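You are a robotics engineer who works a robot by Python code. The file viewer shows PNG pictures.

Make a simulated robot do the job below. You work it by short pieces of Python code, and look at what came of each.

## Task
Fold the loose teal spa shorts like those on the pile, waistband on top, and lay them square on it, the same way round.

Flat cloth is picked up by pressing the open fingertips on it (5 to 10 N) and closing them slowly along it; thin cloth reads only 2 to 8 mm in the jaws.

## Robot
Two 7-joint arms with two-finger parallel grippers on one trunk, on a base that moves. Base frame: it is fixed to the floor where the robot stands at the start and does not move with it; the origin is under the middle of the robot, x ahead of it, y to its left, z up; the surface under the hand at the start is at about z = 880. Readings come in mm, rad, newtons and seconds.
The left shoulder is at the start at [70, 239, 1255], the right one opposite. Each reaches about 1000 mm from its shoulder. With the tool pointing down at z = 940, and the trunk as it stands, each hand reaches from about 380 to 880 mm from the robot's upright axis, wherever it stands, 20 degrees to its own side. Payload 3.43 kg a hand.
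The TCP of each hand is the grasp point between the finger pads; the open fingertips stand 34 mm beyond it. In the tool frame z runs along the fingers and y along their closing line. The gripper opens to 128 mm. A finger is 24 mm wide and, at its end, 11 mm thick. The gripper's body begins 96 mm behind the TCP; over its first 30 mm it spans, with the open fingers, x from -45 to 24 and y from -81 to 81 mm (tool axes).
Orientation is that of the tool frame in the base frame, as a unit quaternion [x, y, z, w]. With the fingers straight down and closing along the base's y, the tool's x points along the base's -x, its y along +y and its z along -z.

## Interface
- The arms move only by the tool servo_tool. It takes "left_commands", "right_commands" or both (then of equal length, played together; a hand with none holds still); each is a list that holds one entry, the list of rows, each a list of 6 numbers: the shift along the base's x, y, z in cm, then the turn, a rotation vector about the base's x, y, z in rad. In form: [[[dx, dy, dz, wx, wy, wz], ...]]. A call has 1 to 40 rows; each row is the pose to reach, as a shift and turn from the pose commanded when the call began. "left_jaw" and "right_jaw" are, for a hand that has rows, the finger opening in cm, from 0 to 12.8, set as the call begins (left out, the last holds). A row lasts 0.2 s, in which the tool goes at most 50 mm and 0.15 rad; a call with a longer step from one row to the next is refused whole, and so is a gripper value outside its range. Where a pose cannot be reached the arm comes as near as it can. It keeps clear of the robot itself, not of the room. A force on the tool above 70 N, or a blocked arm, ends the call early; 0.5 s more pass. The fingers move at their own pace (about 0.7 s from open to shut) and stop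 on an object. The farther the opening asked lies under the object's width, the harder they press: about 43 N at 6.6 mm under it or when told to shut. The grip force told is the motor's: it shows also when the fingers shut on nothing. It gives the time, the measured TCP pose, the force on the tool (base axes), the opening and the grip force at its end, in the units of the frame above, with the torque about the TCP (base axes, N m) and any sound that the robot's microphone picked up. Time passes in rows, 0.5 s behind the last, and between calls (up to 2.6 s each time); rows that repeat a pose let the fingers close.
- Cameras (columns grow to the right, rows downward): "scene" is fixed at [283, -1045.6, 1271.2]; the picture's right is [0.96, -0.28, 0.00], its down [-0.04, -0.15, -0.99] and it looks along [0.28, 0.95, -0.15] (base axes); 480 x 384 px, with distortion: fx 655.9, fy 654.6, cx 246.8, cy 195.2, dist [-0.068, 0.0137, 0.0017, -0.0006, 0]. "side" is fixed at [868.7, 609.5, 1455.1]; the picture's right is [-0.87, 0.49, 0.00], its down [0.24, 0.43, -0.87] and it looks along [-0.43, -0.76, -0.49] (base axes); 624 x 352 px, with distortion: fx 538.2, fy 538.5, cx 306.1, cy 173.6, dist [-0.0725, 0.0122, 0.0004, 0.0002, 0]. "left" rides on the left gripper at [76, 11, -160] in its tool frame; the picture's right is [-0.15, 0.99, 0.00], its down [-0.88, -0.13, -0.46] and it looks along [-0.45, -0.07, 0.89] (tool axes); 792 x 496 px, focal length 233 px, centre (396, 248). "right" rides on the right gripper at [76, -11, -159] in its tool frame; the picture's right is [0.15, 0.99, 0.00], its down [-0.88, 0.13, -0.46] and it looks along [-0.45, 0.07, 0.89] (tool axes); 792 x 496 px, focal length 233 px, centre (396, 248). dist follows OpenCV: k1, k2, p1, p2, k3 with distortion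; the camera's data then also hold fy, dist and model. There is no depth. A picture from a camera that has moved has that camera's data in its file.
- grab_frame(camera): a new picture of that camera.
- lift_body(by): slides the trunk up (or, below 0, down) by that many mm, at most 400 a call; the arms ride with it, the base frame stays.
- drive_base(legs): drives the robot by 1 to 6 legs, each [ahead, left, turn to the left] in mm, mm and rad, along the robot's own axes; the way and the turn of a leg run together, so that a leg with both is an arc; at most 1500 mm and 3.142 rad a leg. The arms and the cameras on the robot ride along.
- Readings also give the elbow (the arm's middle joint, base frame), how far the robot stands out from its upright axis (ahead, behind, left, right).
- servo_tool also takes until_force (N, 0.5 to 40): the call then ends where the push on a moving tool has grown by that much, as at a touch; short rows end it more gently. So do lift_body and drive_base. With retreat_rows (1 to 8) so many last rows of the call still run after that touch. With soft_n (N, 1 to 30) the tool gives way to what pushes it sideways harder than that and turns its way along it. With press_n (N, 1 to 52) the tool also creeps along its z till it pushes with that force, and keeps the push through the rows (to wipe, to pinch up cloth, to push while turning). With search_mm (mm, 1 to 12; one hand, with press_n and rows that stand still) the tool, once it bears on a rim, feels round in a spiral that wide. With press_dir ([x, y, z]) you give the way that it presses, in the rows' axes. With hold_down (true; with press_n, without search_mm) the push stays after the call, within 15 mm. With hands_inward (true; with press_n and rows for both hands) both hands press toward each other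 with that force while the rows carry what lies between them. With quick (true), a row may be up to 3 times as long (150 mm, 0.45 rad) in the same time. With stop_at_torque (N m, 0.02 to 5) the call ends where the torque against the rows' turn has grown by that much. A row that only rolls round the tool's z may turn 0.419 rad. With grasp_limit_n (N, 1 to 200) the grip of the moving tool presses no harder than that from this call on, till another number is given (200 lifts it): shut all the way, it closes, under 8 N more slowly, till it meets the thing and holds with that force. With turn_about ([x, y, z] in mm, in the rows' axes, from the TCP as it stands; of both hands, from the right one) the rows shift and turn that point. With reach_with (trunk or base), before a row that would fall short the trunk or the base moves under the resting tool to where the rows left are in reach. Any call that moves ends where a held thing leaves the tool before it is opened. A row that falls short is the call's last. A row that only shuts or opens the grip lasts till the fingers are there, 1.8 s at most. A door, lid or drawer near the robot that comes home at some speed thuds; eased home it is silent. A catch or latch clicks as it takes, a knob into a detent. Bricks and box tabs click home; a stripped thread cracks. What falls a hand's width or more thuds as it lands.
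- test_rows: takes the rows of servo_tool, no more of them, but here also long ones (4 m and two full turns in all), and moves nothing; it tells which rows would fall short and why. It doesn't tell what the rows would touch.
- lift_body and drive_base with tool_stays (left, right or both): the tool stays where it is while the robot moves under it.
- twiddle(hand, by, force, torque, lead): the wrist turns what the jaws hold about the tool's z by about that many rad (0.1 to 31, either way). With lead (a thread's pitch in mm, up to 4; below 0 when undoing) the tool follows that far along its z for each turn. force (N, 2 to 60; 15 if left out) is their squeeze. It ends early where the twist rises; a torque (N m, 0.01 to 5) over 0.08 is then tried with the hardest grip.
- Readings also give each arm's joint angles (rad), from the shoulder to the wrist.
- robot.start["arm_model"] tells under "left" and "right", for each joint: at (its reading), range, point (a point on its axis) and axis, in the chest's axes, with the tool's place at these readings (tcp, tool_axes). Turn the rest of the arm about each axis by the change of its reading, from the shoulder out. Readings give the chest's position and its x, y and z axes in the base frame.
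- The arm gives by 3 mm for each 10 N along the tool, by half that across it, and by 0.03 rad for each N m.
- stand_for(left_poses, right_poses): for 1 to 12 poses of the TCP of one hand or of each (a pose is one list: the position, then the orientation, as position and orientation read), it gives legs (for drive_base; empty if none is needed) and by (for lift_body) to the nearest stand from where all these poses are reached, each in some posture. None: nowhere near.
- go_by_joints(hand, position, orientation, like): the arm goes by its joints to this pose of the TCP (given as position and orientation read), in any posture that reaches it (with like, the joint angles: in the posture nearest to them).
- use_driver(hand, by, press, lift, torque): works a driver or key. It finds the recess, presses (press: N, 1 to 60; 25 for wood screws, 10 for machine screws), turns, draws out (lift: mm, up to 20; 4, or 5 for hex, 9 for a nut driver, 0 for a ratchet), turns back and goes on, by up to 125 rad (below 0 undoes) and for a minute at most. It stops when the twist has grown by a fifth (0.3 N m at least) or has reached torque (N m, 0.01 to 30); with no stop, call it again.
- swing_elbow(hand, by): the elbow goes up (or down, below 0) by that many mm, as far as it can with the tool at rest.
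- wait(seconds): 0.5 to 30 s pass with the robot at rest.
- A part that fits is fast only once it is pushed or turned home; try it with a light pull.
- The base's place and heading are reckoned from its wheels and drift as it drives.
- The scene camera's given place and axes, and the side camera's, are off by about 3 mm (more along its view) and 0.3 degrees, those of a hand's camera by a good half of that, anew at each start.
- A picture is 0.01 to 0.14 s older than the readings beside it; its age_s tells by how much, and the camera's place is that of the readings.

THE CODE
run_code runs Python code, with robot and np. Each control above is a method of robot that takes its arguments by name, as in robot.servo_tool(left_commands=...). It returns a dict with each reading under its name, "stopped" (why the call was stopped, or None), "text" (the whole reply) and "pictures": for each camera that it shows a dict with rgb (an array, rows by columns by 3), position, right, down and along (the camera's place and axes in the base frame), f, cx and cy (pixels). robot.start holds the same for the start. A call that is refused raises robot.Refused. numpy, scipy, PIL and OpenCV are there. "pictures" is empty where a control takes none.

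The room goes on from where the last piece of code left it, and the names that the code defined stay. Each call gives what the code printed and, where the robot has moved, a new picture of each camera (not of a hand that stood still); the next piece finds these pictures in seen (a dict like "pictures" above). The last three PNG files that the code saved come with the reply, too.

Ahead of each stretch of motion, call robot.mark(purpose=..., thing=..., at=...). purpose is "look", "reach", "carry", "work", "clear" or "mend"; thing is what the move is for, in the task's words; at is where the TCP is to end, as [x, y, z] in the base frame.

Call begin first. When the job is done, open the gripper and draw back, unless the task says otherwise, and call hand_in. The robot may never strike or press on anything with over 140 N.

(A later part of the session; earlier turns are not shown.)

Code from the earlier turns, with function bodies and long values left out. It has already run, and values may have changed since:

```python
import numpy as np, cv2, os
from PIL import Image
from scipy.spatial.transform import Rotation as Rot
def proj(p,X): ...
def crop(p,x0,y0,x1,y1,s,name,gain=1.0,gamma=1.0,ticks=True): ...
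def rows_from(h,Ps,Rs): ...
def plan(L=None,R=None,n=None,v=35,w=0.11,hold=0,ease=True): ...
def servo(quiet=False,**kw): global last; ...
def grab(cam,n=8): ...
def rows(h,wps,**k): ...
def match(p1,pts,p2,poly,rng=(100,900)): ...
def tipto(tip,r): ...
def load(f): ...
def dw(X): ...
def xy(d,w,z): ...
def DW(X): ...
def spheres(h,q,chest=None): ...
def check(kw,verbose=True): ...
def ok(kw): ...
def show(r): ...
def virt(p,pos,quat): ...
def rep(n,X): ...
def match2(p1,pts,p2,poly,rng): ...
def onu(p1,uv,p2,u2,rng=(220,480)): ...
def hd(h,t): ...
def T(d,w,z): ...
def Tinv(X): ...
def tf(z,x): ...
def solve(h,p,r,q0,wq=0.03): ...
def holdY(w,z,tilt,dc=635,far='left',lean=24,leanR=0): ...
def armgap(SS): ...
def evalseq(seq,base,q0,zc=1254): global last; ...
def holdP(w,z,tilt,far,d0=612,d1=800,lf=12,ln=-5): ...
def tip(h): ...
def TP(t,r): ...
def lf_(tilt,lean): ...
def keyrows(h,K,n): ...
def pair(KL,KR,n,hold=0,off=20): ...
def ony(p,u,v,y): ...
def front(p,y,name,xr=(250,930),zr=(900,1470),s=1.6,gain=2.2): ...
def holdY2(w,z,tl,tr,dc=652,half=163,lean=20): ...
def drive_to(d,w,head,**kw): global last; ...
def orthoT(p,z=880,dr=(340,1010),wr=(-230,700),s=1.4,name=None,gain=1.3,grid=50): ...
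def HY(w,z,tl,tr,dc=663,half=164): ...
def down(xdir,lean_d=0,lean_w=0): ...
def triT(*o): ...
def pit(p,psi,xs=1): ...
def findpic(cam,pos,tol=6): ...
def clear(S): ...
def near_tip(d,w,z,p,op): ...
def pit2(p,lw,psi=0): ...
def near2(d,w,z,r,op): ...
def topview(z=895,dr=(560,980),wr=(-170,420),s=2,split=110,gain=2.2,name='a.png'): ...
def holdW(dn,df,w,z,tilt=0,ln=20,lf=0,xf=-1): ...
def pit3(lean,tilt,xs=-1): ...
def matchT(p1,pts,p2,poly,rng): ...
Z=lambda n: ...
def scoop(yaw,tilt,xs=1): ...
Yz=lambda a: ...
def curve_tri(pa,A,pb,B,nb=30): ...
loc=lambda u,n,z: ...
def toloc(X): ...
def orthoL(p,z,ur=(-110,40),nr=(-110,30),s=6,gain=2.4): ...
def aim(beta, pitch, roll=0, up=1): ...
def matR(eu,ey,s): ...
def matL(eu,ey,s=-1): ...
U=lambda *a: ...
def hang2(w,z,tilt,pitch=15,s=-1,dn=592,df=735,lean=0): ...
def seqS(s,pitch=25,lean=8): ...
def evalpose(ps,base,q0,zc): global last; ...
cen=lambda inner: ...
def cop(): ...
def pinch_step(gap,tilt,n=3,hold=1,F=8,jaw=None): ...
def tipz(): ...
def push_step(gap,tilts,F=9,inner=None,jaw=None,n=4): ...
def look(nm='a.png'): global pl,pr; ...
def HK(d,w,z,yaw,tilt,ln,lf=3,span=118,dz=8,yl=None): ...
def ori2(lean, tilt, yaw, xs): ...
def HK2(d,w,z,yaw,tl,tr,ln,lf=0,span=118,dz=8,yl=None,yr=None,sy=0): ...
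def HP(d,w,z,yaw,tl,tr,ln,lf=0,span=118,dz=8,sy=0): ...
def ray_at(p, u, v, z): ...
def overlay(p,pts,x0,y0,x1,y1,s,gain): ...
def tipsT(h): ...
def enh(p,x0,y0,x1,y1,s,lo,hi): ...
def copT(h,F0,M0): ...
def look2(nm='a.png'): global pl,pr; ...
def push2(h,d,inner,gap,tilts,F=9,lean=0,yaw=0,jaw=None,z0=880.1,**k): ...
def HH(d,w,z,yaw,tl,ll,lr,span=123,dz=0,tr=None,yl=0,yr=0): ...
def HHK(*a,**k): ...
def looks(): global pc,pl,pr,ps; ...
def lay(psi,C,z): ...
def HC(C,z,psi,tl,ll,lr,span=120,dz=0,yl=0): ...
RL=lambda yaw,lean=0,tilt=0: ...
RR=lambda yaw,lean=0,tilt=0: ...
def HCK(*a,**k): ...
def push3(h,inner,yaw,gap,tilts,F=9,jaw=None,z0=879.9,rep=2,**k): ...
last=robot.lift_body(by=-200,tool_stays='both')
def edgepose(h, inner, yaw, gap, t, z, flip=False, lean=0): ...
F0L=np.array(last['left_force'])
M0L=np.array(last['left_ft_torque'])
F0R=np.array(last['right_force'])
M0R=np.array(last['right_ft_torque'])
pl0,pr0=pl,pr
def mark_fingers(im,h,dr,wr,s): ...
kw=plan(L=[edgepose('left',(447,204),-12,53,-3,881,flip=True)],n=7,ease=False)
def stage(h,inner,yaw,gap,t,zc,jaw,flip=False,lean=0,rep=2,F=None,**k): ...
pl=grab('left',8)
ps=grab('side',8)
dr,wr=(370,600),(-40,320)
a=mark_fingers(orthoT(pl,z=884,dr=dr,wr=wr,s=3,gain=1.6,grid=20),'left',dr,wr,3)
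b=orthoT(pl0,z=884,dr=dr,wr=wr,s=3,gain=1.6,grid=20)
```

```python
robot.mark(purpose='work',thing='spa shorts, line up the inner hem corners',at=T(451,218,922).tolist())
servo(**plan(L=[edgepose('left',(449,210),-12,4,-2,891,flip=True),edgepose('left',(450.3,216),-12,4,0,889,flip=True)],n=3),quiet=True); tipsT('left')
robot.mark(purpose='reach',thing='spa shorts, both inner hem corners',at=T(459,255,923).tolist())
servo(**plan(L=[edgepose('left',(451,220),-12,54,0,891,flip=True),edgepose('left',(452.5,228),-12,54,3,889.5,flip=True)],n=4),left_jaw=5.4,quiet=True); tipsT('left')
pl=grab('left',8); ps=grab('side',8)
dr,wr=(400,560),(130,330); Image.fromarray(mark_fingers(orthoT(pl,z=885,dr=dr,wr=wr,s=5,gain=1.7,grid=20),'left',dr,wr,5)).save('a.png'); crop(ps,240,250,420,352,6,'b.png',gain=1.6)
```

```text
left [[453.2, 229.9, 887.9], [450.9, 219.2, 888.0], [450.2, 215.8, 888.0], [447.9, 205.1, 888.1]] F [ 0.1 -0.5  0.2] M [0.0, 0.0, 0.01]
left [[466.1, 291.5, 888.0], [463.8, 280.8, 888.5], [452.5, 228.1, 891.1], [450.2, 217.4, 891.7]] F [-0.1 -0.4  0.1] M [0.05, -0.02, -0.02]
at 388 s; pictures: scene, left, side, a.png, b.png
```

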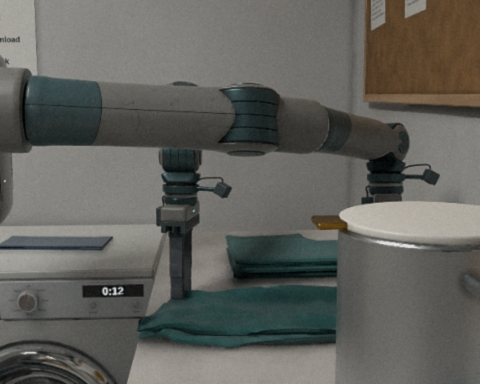

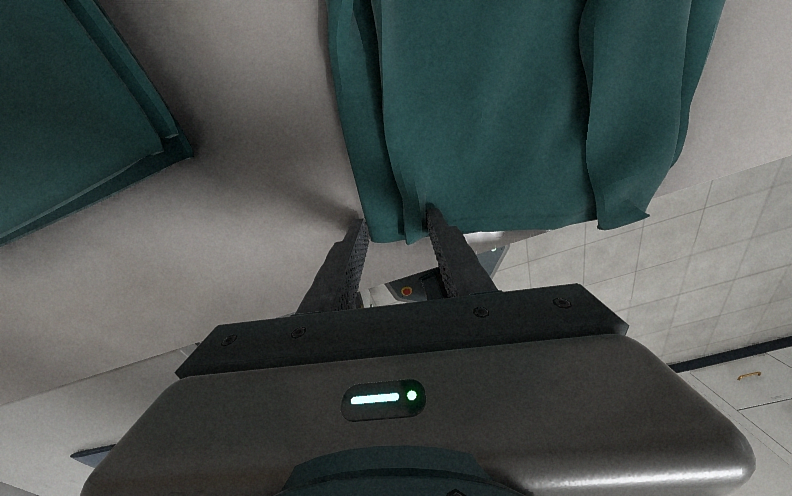

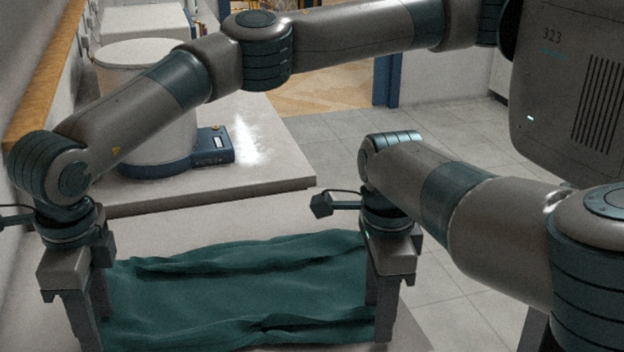

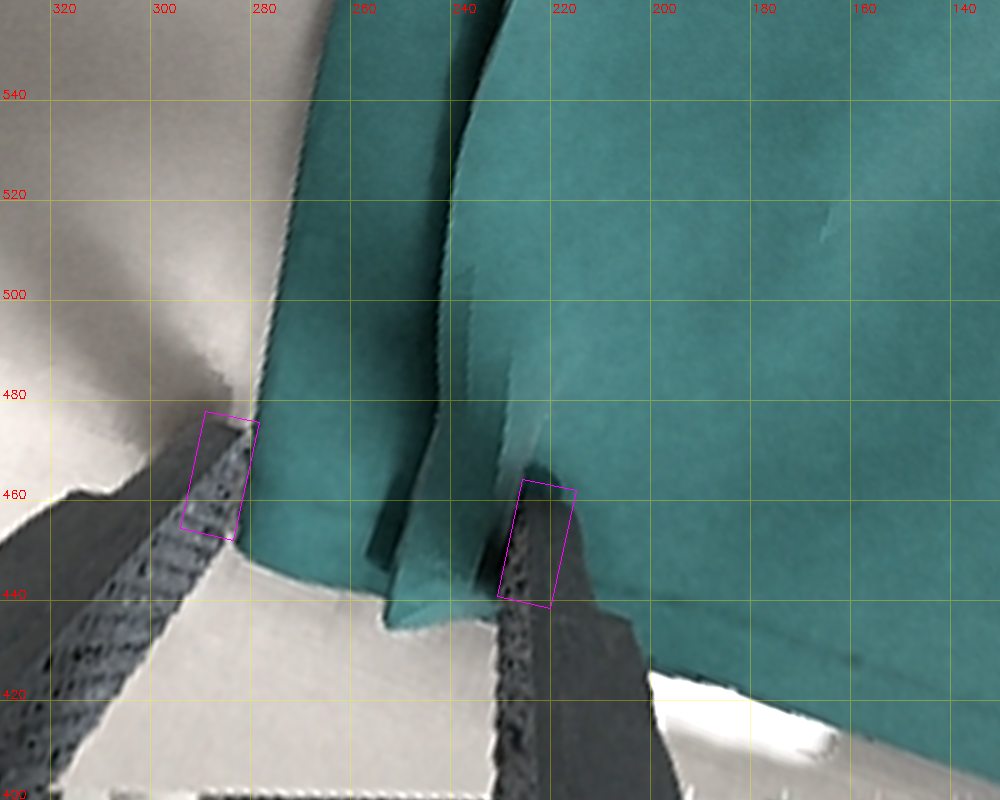

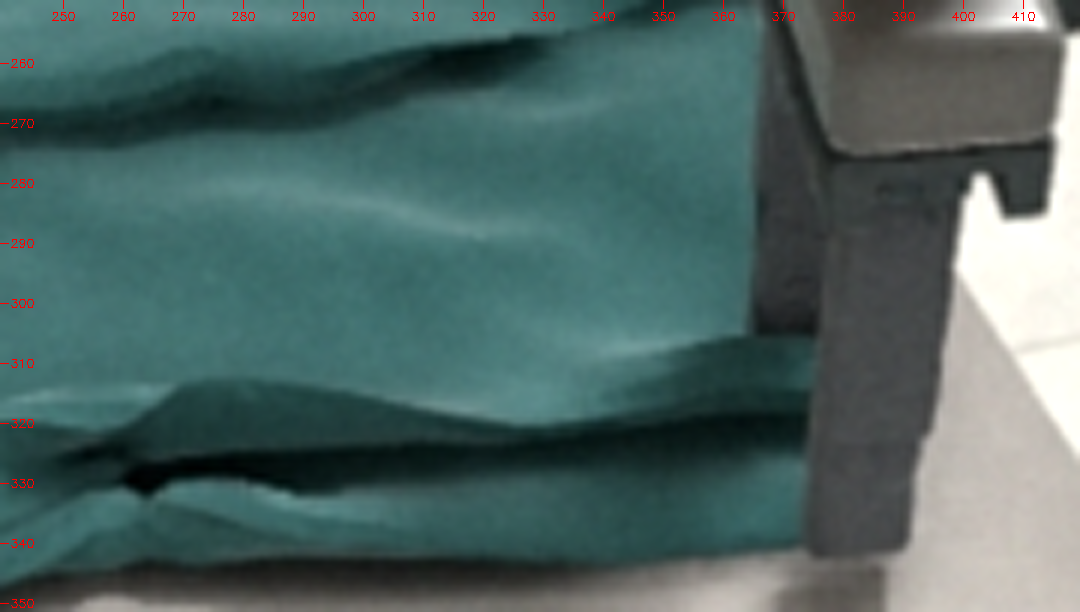

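```python
dr,wr=(370,600),(-40,320)
a=mark_fingers(orthoT(pl,z=884,dr=dr,wr=wr,s=3,gain=1.6,grid=20),'left',dr,wr,3)
Image.fromarray(a).save('a.png')
crop(pl,340,170,470,260,9,'b.png',gain=1.8)
for X in [(464,226,891),(464,230,900),(464,235,905),(464,248,895),(464,248,900),(464,250,890),(475,279,882)]:
    print(X,proj(ps,T(*X)).round(1),proj(pl,T(*X)).round(1))
```

```text
(464, 226, 891) [365.5 308.4] [425.7 208.6]
(464, 230, 900) [366.9 305.7] [422.9 213.6]
(464, 235, 905) [368.5 305.4] [418.  217.8]
(464, 248, 895) [371.7 316.5] [402.1 219.1]
(464, 248, 900) [371.9 313.9] [402.6 221.1]
(464, 250, 890) [372.  319.9] [399.6 217.9]
(475, 279, 882) [372.8 339.8] [364.8 215.3]
at 388 s; pictures: a.png, b.png
```

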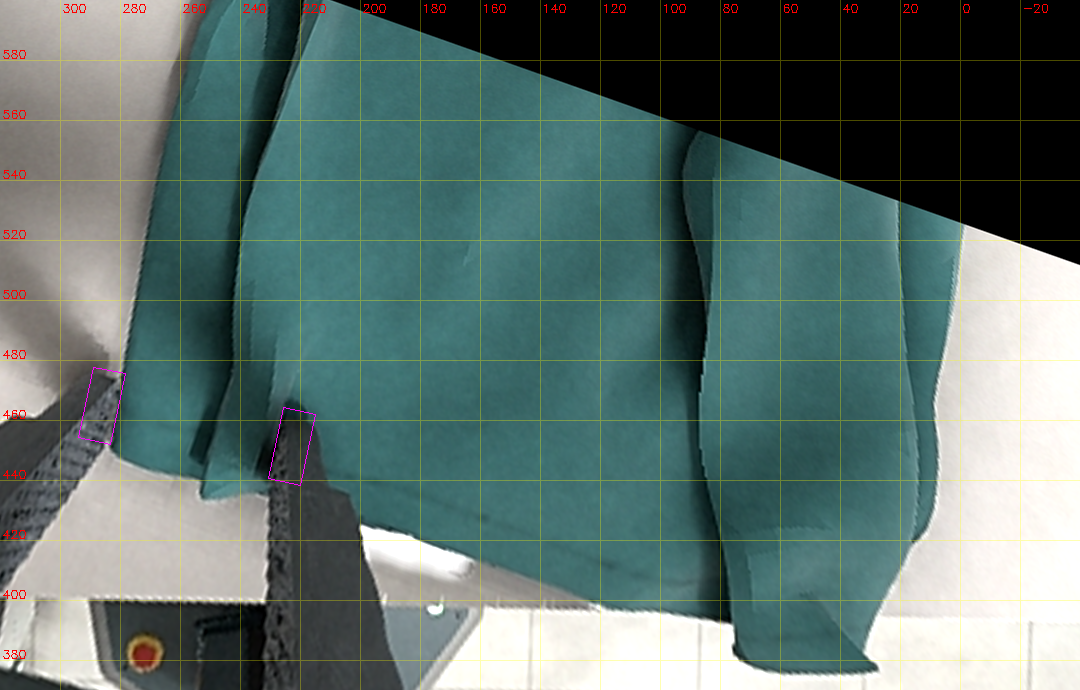

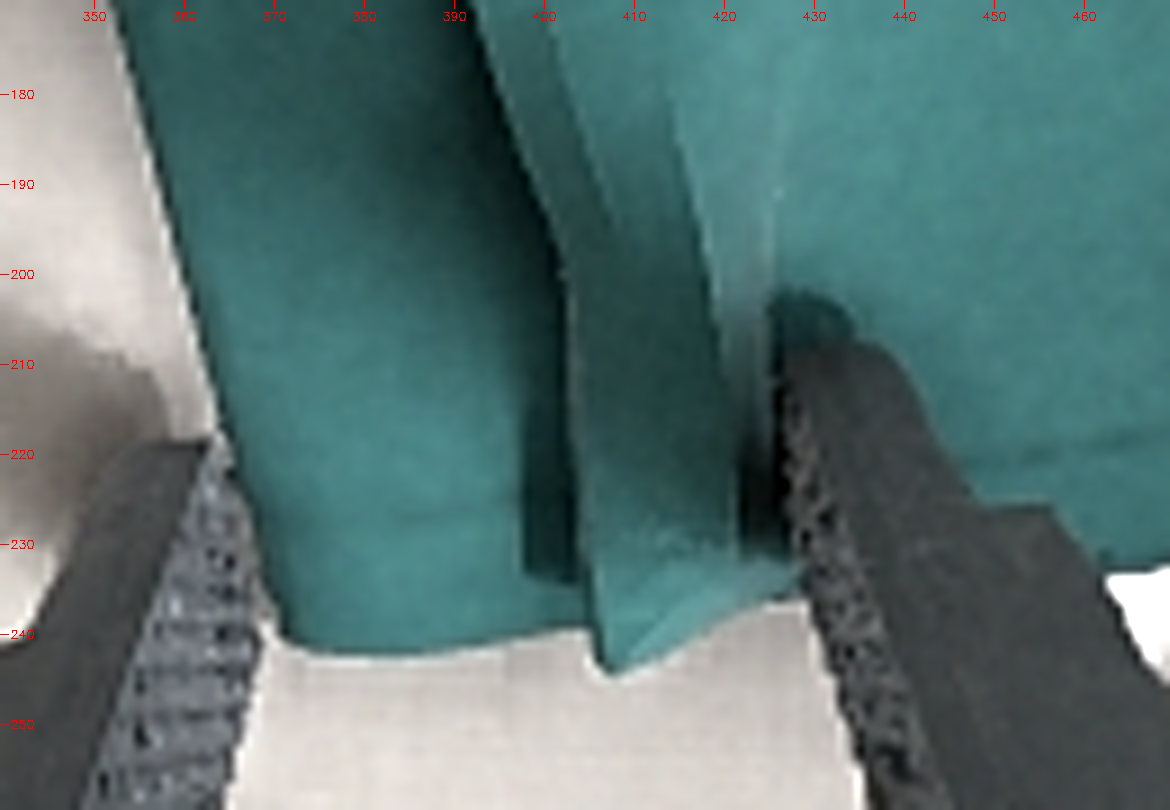

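```python
robot.mark(purpose='work',thing='spa shorts, line up the inner hem corners',at=T(459,258,920).tolist())
K=[edgepose('left',(450.6,219),-12,54,-1.5,891,flip=True),edgepose('left',(450.4,218),-12,54,-3,887.8,flip=True),edgepose('left',(452,225),-12,54,-3,887.5,flip=True),edgepose('left',(453.5,232.5),-12,54,-3,887.5,flip=True),edgepose('left',(453.5,232.5),-12,54,1.5,886,flip=True),edgepose('left',(453.5,232.5),-12,54,5,884.5,flip=True)]
rr=rows_from('left',np.array([k[0] for k in K]),Rot.concatenate([k[1] for k in K]))
servo(left_commands=[rr],quiet=True); copT('left',F0L,M0L)
pl=grab('left',8); ps=grab('side',8)
dr,wr=(370,600),(-40,320)
Image.fromarray(mark_fingers(orthoT(pl,z=884,dr=dr,wr=wr,s=3,gain=1.6,grid=20),'left',dr,wr,3)).save('a.png')
crop(pl,340,170,470,260,9,'b.png',gain=1.8); crop(ps,240,250,420,352,6,'c.png',gain=1.6)
```

```text
left F d,w,z 0.4 0.1 0.6 CoP d,w from tip centre -143.0 8.0
left [[467.2, 296.0, 881.0], [464.9, 285.3, 882.0], [453.7, 232.8, 886.7], [451.4, 222.1, 887.6]] F [0.4 0.1 1. ] M [0.01, 0.04, 0.01]
at 390 s; pictures: scene, left, side, a.png, b.png, c.png
```

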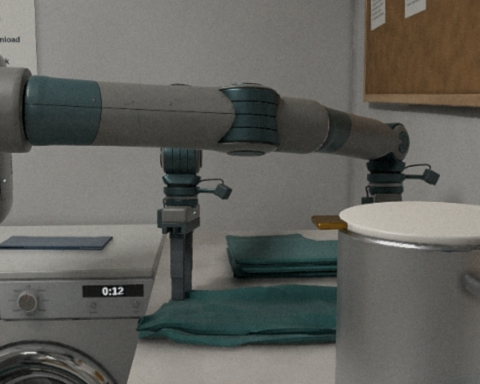

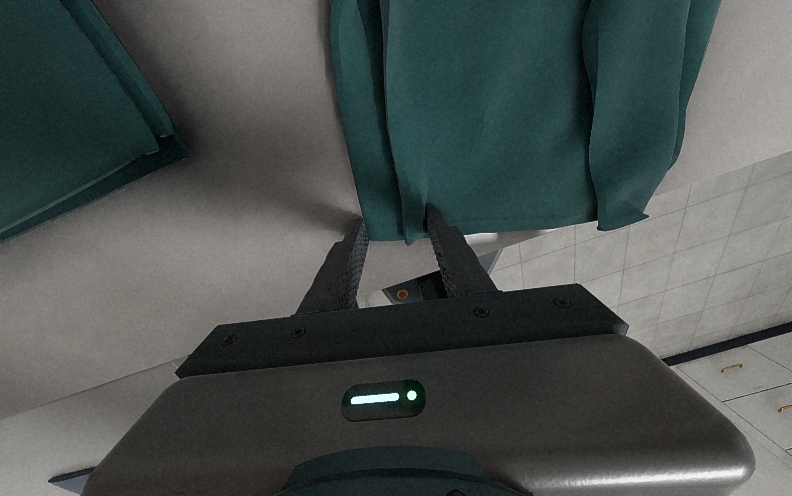

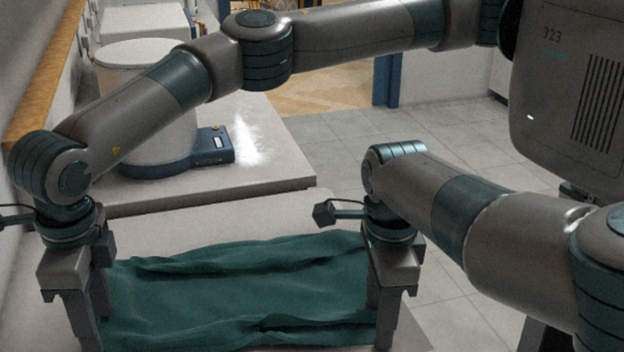

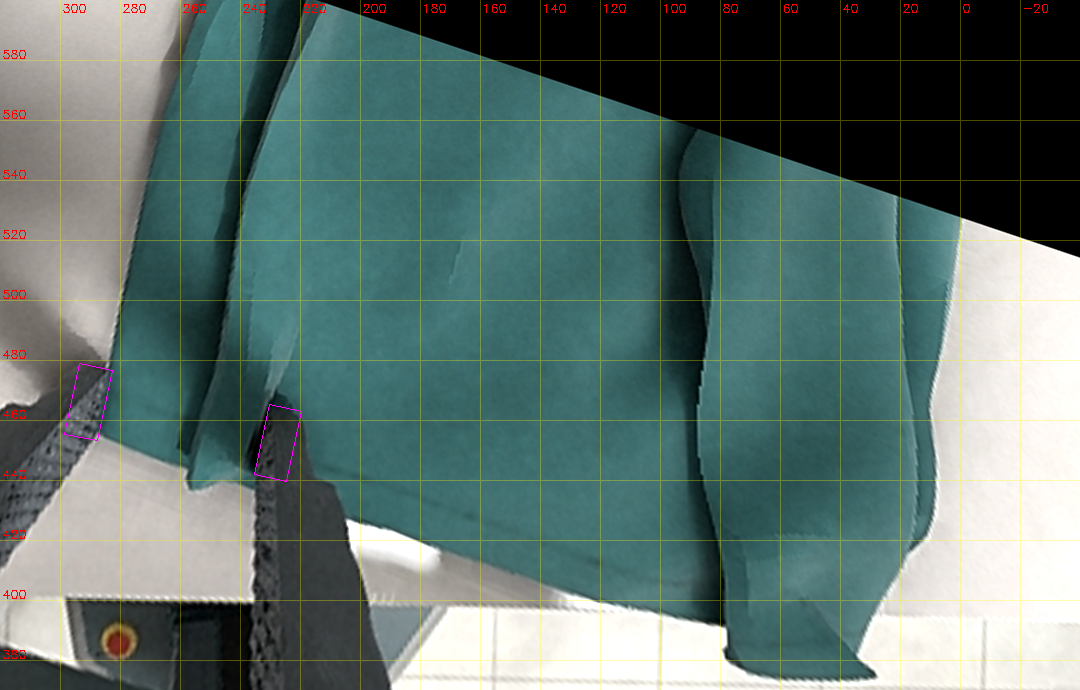

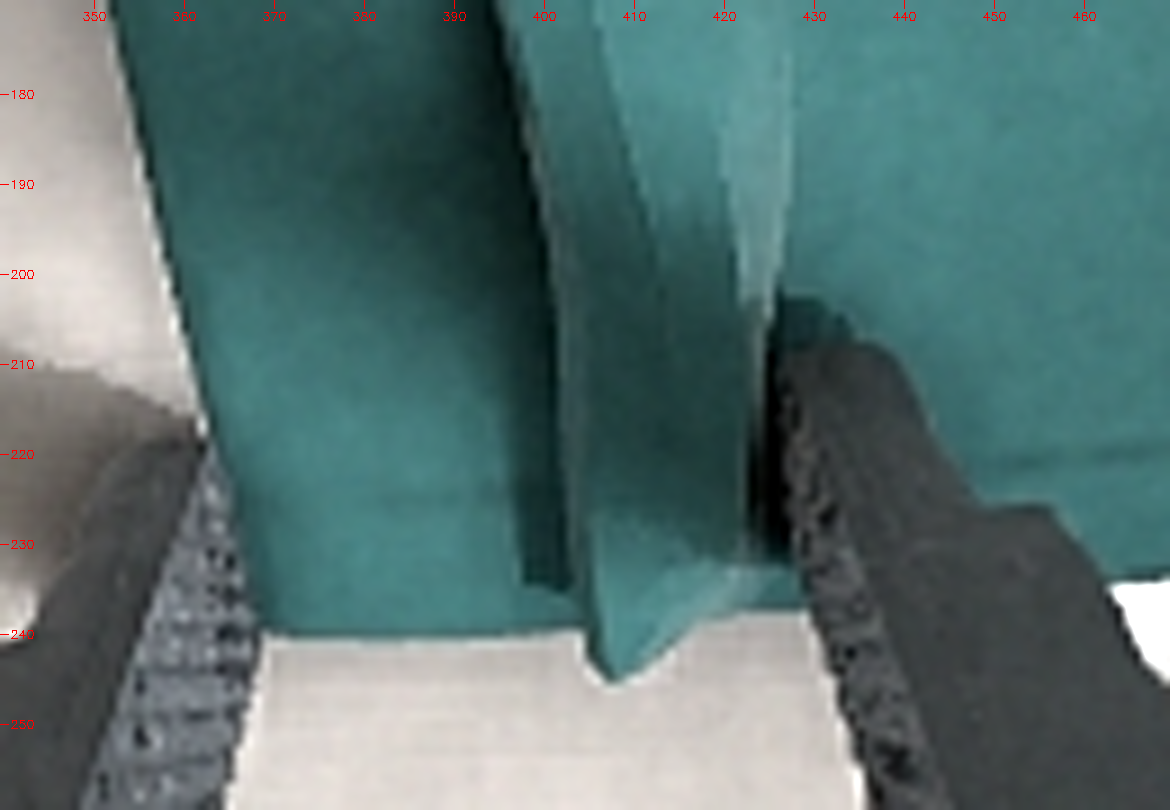

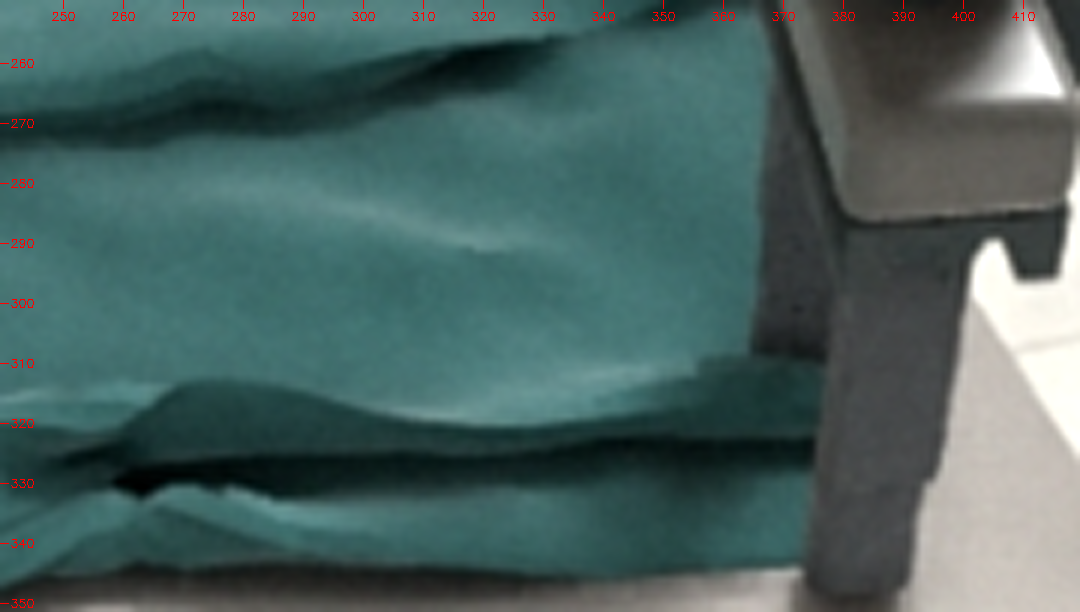

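```python
def push4(h,inner,yaw,gap,tilts,F=9,jaw=None,z0=879.9,rep=2,flip=False,lean=0,**k):
    rr=[]
    for t in tilts:
        wp=edgepose(h,inner,yaw,gap,t,z0+(gap/2+11)*np.sin(np.radians(t)),flip,lean)
        rr+=rows_from(h,np.array([wp[0]]),Rot.concatenate([wp[1]]))*rep
    servo(**{h+'_commands':[rr],h+'_jaw':gap/10 if jaw is None else jaw},press_n=F,quiet=True,**k); print(last['time_s'],last['stopped'],last[h+'_gripper_width'],last[h+'_gripper_force'])
    copT(h,*((F0R,M0R) if h=='right' else (F0L,M0L)))
robot.mark(purpose='work',thing='spa shorts, gather both inner hem corners',at=T(458,240,916).tolist())
stage('left',(457,229.5),-12,61,4.8,884.5,6.1,flip=True,rep=1)
push4('left',(457,229.5),-12,61,[4.8],flip=True)
pl=grab('left',8); crop(pl,340,170,470,260,9,'a.png',gain=1.8)
```

```text
390.8 None 60.9 0.1
left [[471.3, 299.8, 880.3], [469.1, 289.1, 881.3], [457.1, 229.6, 886.6], [454.9, 218.9, 887.6]] F [-0.4  0.7  0.3] M [-0.14, -0.03, 0.0]
391.5 None 61.0 0.1
left F d,w,z -0.5 2.6 10.3 CoP d,w from tip centre 4.0 26.0
left [[471.6, 299.3, 879.9], [469.3, 288.6, 880.7], [456.7, 229.1, 885.1], [454.4, 218.4, 885.9]] F [ 0.   2.8 10.7] M [0.31, -0.11, 0.09]
at 392 s; pictures: scene, left, side, a.png
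```

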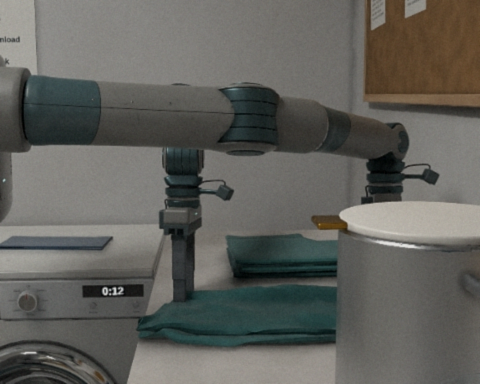

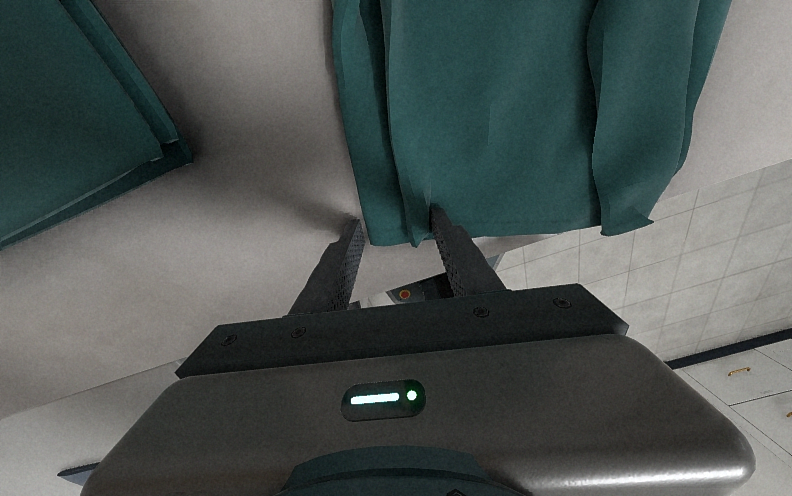

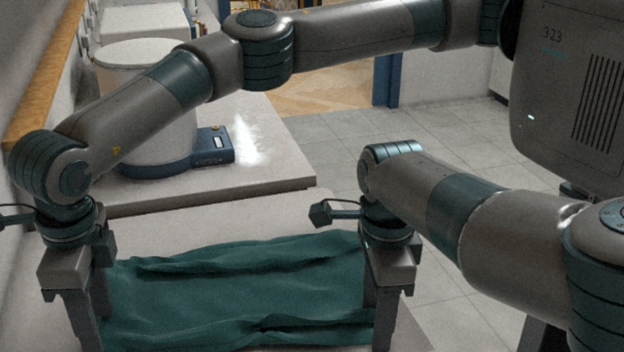

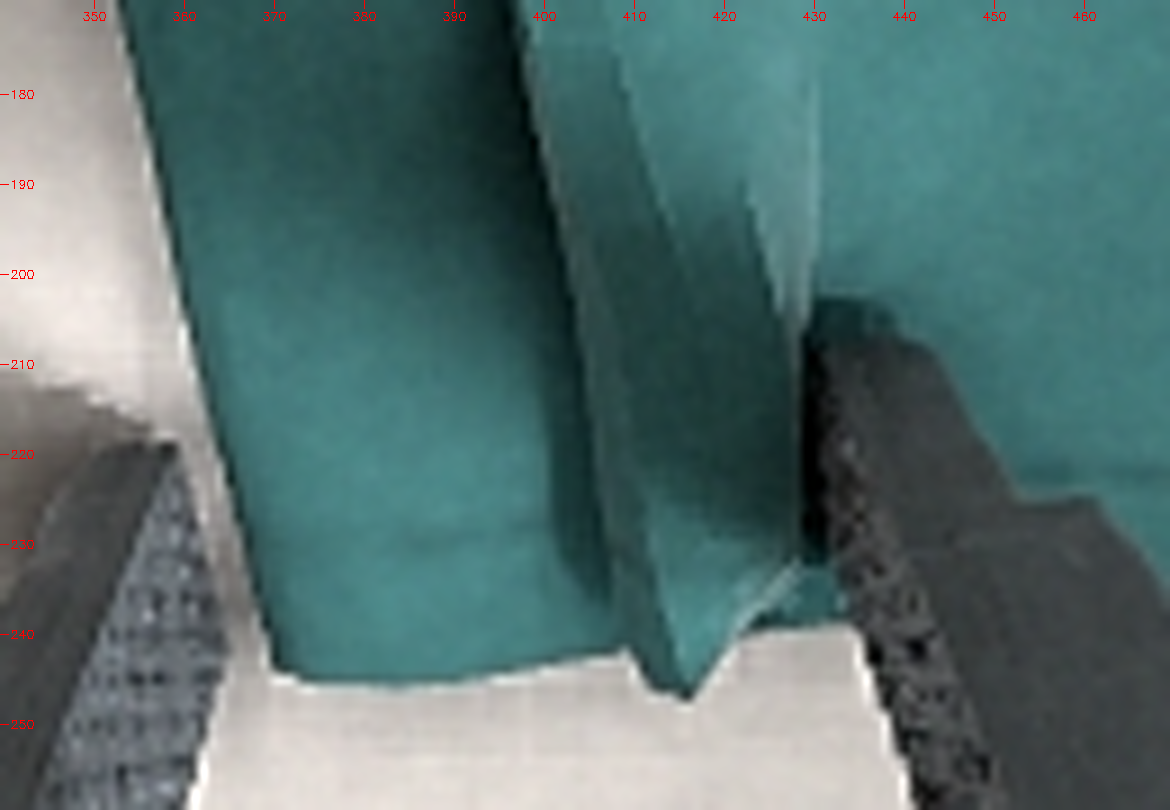

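```python
push4('left',(457,229.5),-12,46,[5.7],flip=True)
push4('left',(457,229.5),-12,32,[7.6],flip=True)
pl=grab('left',8); ps=grab('side',8); crop(pl,340,170,470,260,9,'a.png',gain=1.8); crop(ps,240,250,420,352,6,'c.png',gain=1.6)
```

```text
392.6 None 46.6 2.8
left F d,w,z 1.3 7.5 7.8 CoP d,w from tip centre -11.0 9.0
left [[470.1, 288.6, 879.9], [467.8, 277.9, 880.9], [458.1, 232.5, 885.2], [455.8, 221.8, 886.2]] F [2.7 7.2 8.2] M [0.29, -0.04, -0.07]
393.6 stopped in row 2 (left hand): the held thing left the tool; the commanded pose is now the measured one 32.6 0.0
left F d,w,z 0.1 0.9 -0.2 CoP d,w from tip centre 217.0 712.0
left [[466.4, 270.8, 880.0], [464.2, 260.2, 881.5], [457.4, 228.6, 885.9], [455.1, 217.9, 887.4]] F [0.3 1.  0.2] M [-0.11, 0.03, -0.02]
at 394 s; pictures: scene, left, side, a.png, c.png
```

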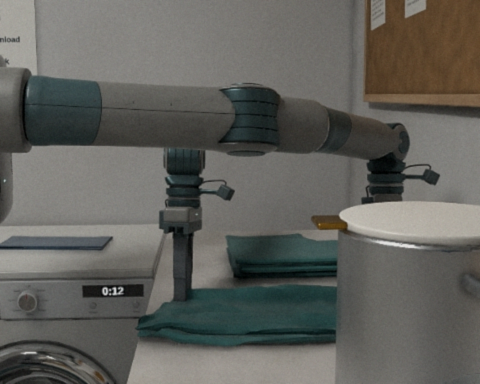

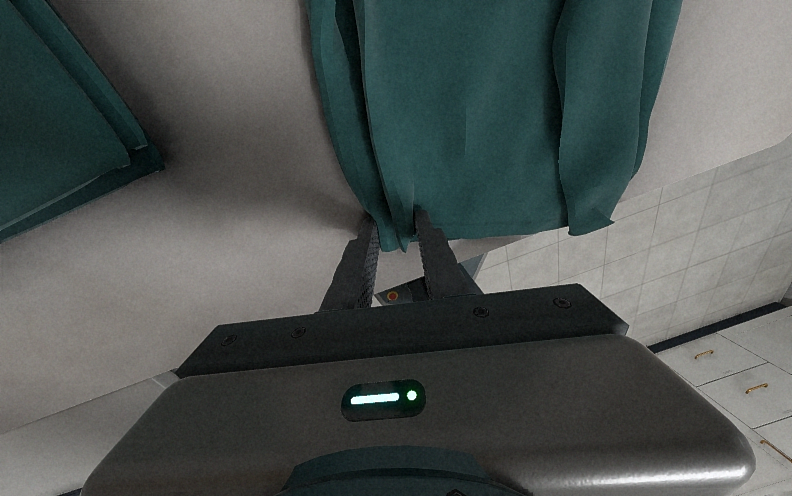

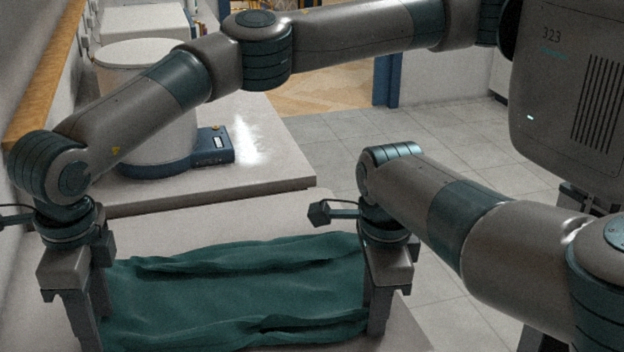

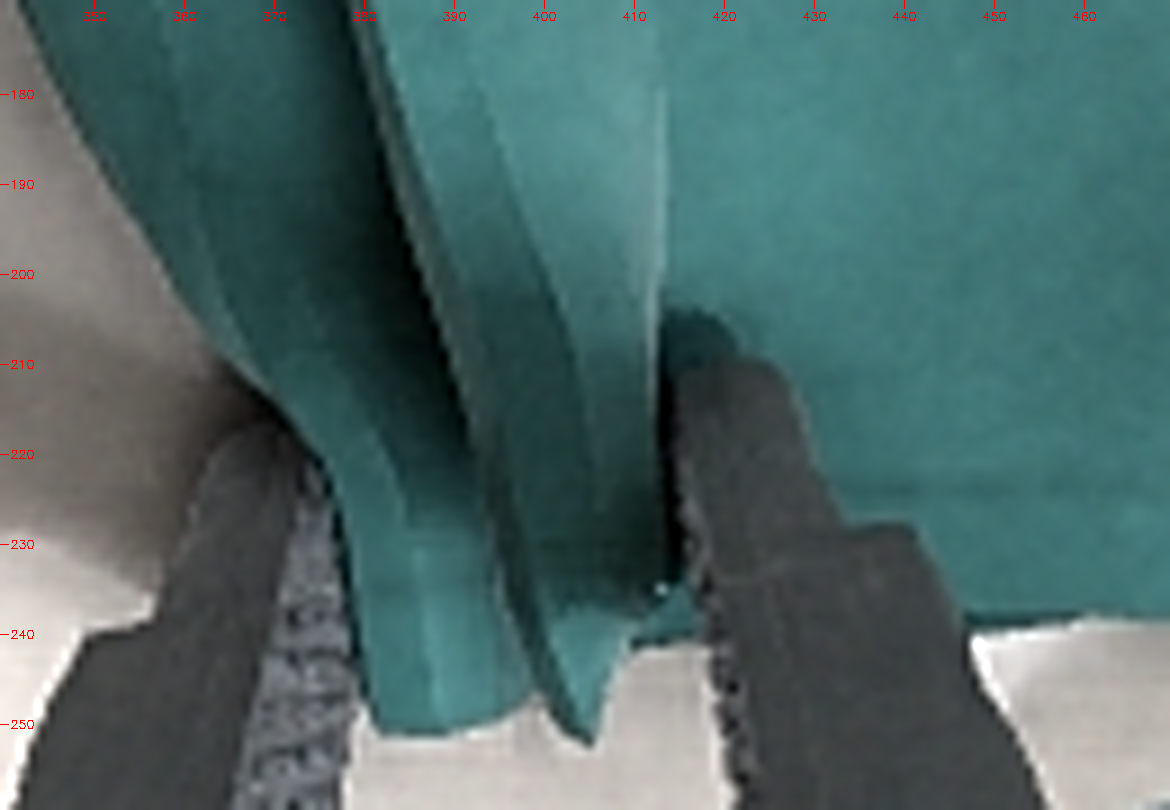

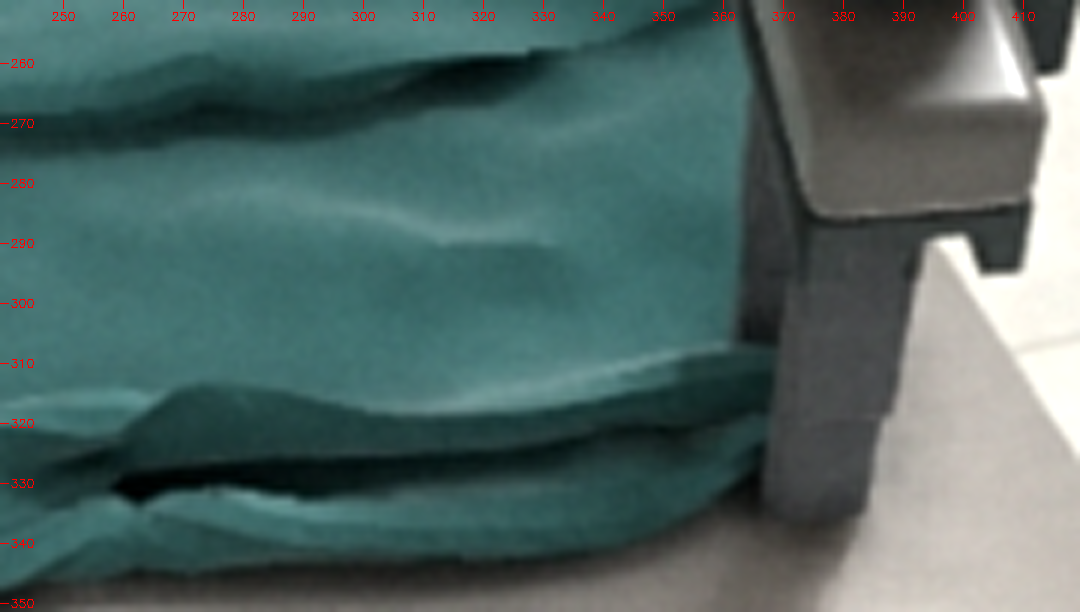

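```python
push4('left',(457,229.5),-12,19,[10.5],flip=True)
push4('left',(457,229.5),-12,9,[12,12],F=8,jaw=0,flip=True)
pl=grab('left',8); ps=grab('side',8); pr=grab('right',8); crop(pl,340,170,470,260,9,'a.png',gain=1.8); crop(ps,240,250,420,352,6,'c.png',gain=1.6)
dr,wr=(760,920),(80,280); Image.fromarray(mark_fingers(orthoT(pr,z=885,dr=dr,wr=wr,s=5,gain=1.5,grid=20),'right',dr,wr,5)).save('b.png')
```

```text
394.5 None 17.7 3.8
left F d,w,z 1.9 6.8 12.1 CoP d,w from tip centre -7.0 8.0
left [[464.1, 260.0, 879.9], [461.8, 249.4, 881.9], [458.1, 232.4, 885.0], [455.8, 221.8, 887.0]] F [ 3.2  6.4 12.5] M [0.25, -0.04, -0.08]
395.6 None 4.9 42.9
left F d,w,z 1.1 2.0 5.6 CoP d,w from tip centre 3.0 -37.0
left [[460.2, 244.3, 880.3], [458.0, 233.8, 882.7], [457.0, 229.1, 883.7], [454.8, 218.6, 886.0]] F [1.5 1.8 6. ] M [-0.2, -0.04, 0.03]
at 396 s; pictures: scene, left, side, a.png, c.png, b.png
```

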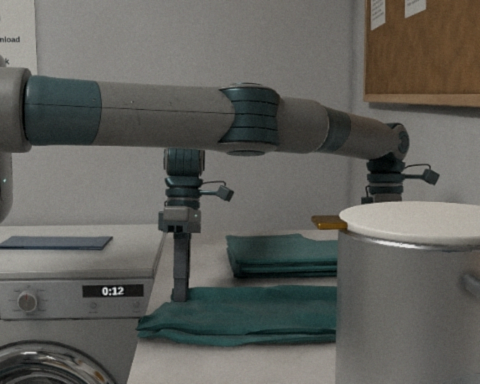

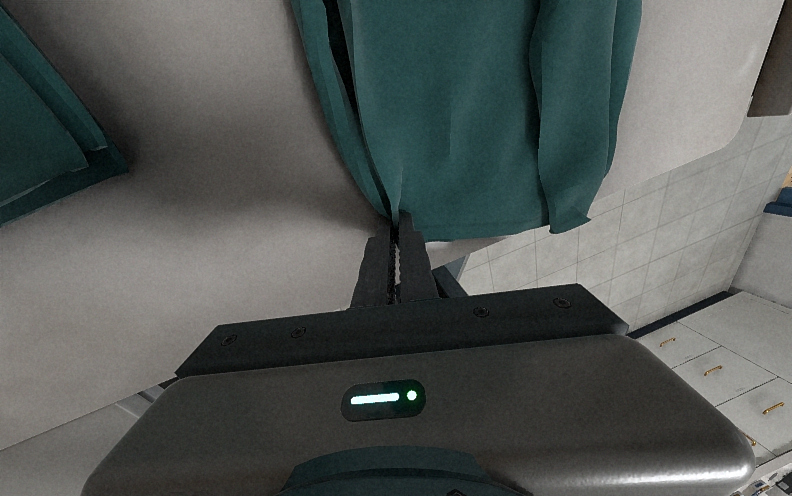

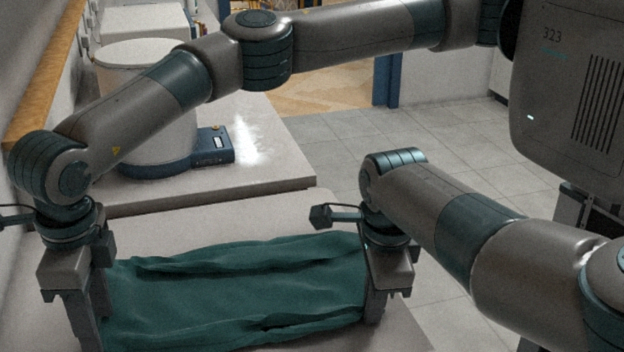

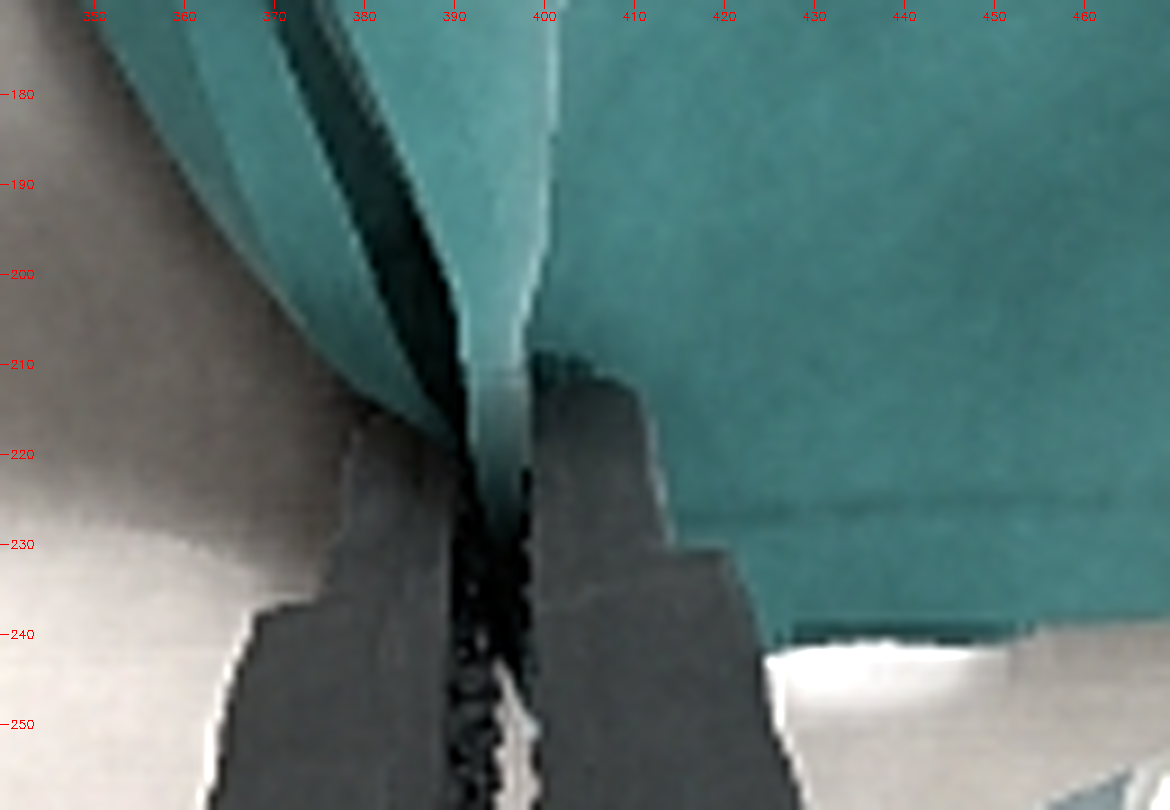

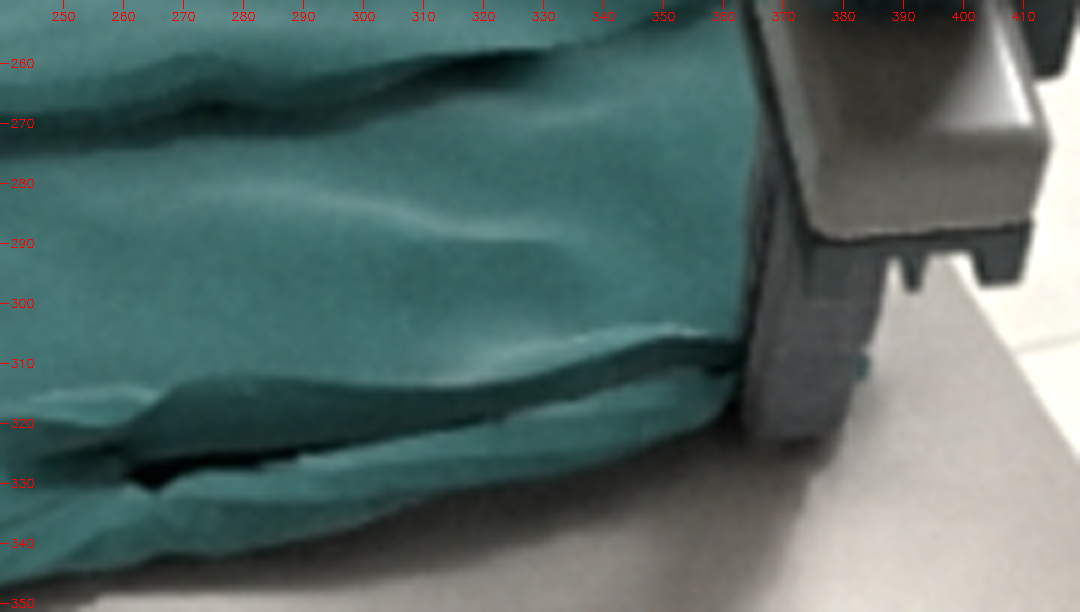

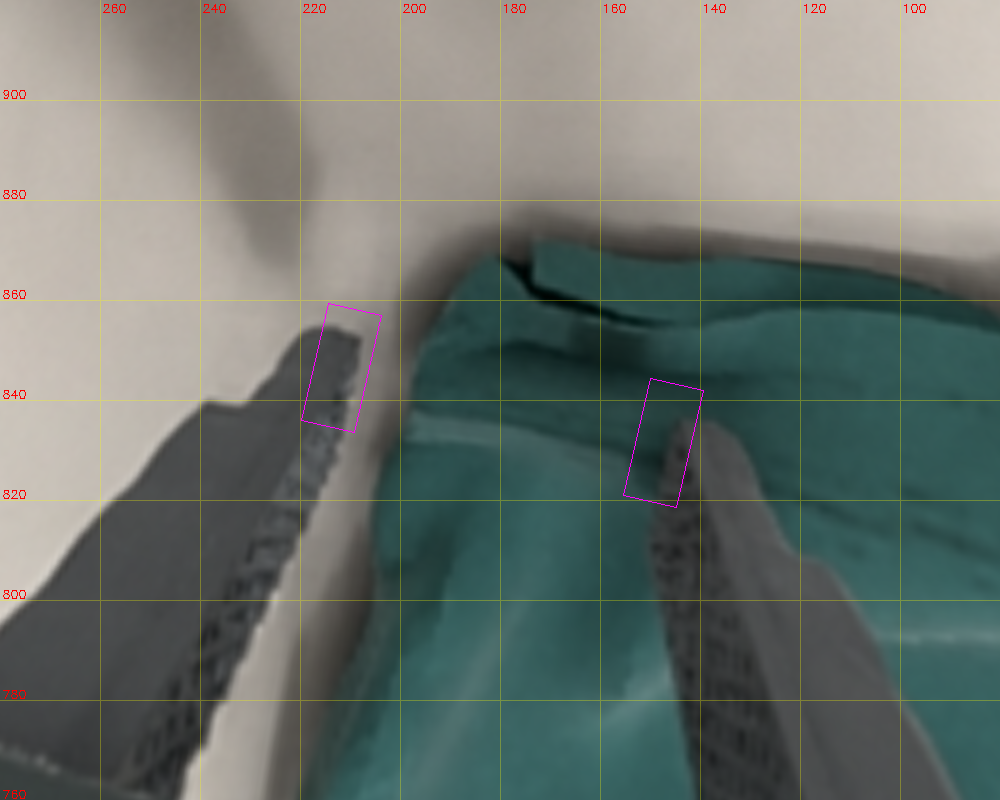

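```python
robot.mark(purpose='reach',thing='spa shorts, fold end of the waistband',at=T(843,178,918).tolist())
kw=plan(R=[edgepose('right',(837,150.5),-13,55,5,900,lean=1.5),edgepose('right',(837,150.5),-13,55,5,880,lean=1.5)],n=7,ease=False)
if ok(kw):
    servo(**kw,until_force=7); copT('right',F0R,M0R)
pr=grab('right',8); crop(pr,320,150,480,270,7,'a.png',gain=1.8)
```

```text
('right', 'wall') min 35 at row 2 end 35
('right', 'board') min 68 at row 0 end 80
rows 7 arm-arm 141 at 6 ik err {'left': 0, 'right': np.float64(0.0)} {'left': [1.51, 0.34, -1.82, 2.09, -1.72, 1.16, 1.4], 'right': [1.48, 0.08, -1.78, 0.55, -1.51, 1.43, 0.86]}
every row is in reach
t 397.8 stopped stopped in row 7 (right hand): the force on the tool changed by as much as was asked; the commanded pose now lies on the row's line, as far along as the tool got
left [497.2, 144.4, 917.4] [0.974, -0.199, -0.02, 0.109] F [-0.5, 1.2, 1.8] w 4.9 43.3 elbow [559.0, 519.0, 1223.0] q [1.511, 0.342, -1.815, 2.089, -1.724, 1.154, 1.4]
right [861.7, 11.8, 918.0] [0.977, -0.21, 0.003, 0.048] F [0.1, 0.0, 2.6] w 55.4 0.0 elbow [549.0, -85.0, 1216.0] q [1.494, 0.103, -1.78, 0.613, -1.518, 1.435, 0.902]
  ! stopped in row 7 (right hand): the force on the tool changed by as much as was asked; the commanded pose now lies on the row's line, as far along as the tool got
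right F d,w,z 0.0 -0.2 2.4 CoP d,w from tip centre -28.0 13.0
right [[851.5, 214.7, 880.6], [849.1, 204.0, 881.6], [836.6, 150.3, 886.7], [834.2, 139.6, 887.7]] F [0.1 0.  2.6] M [0.01, 0.08, -0.03]
at 398 s; pictures: scene, right, side, a.png
```

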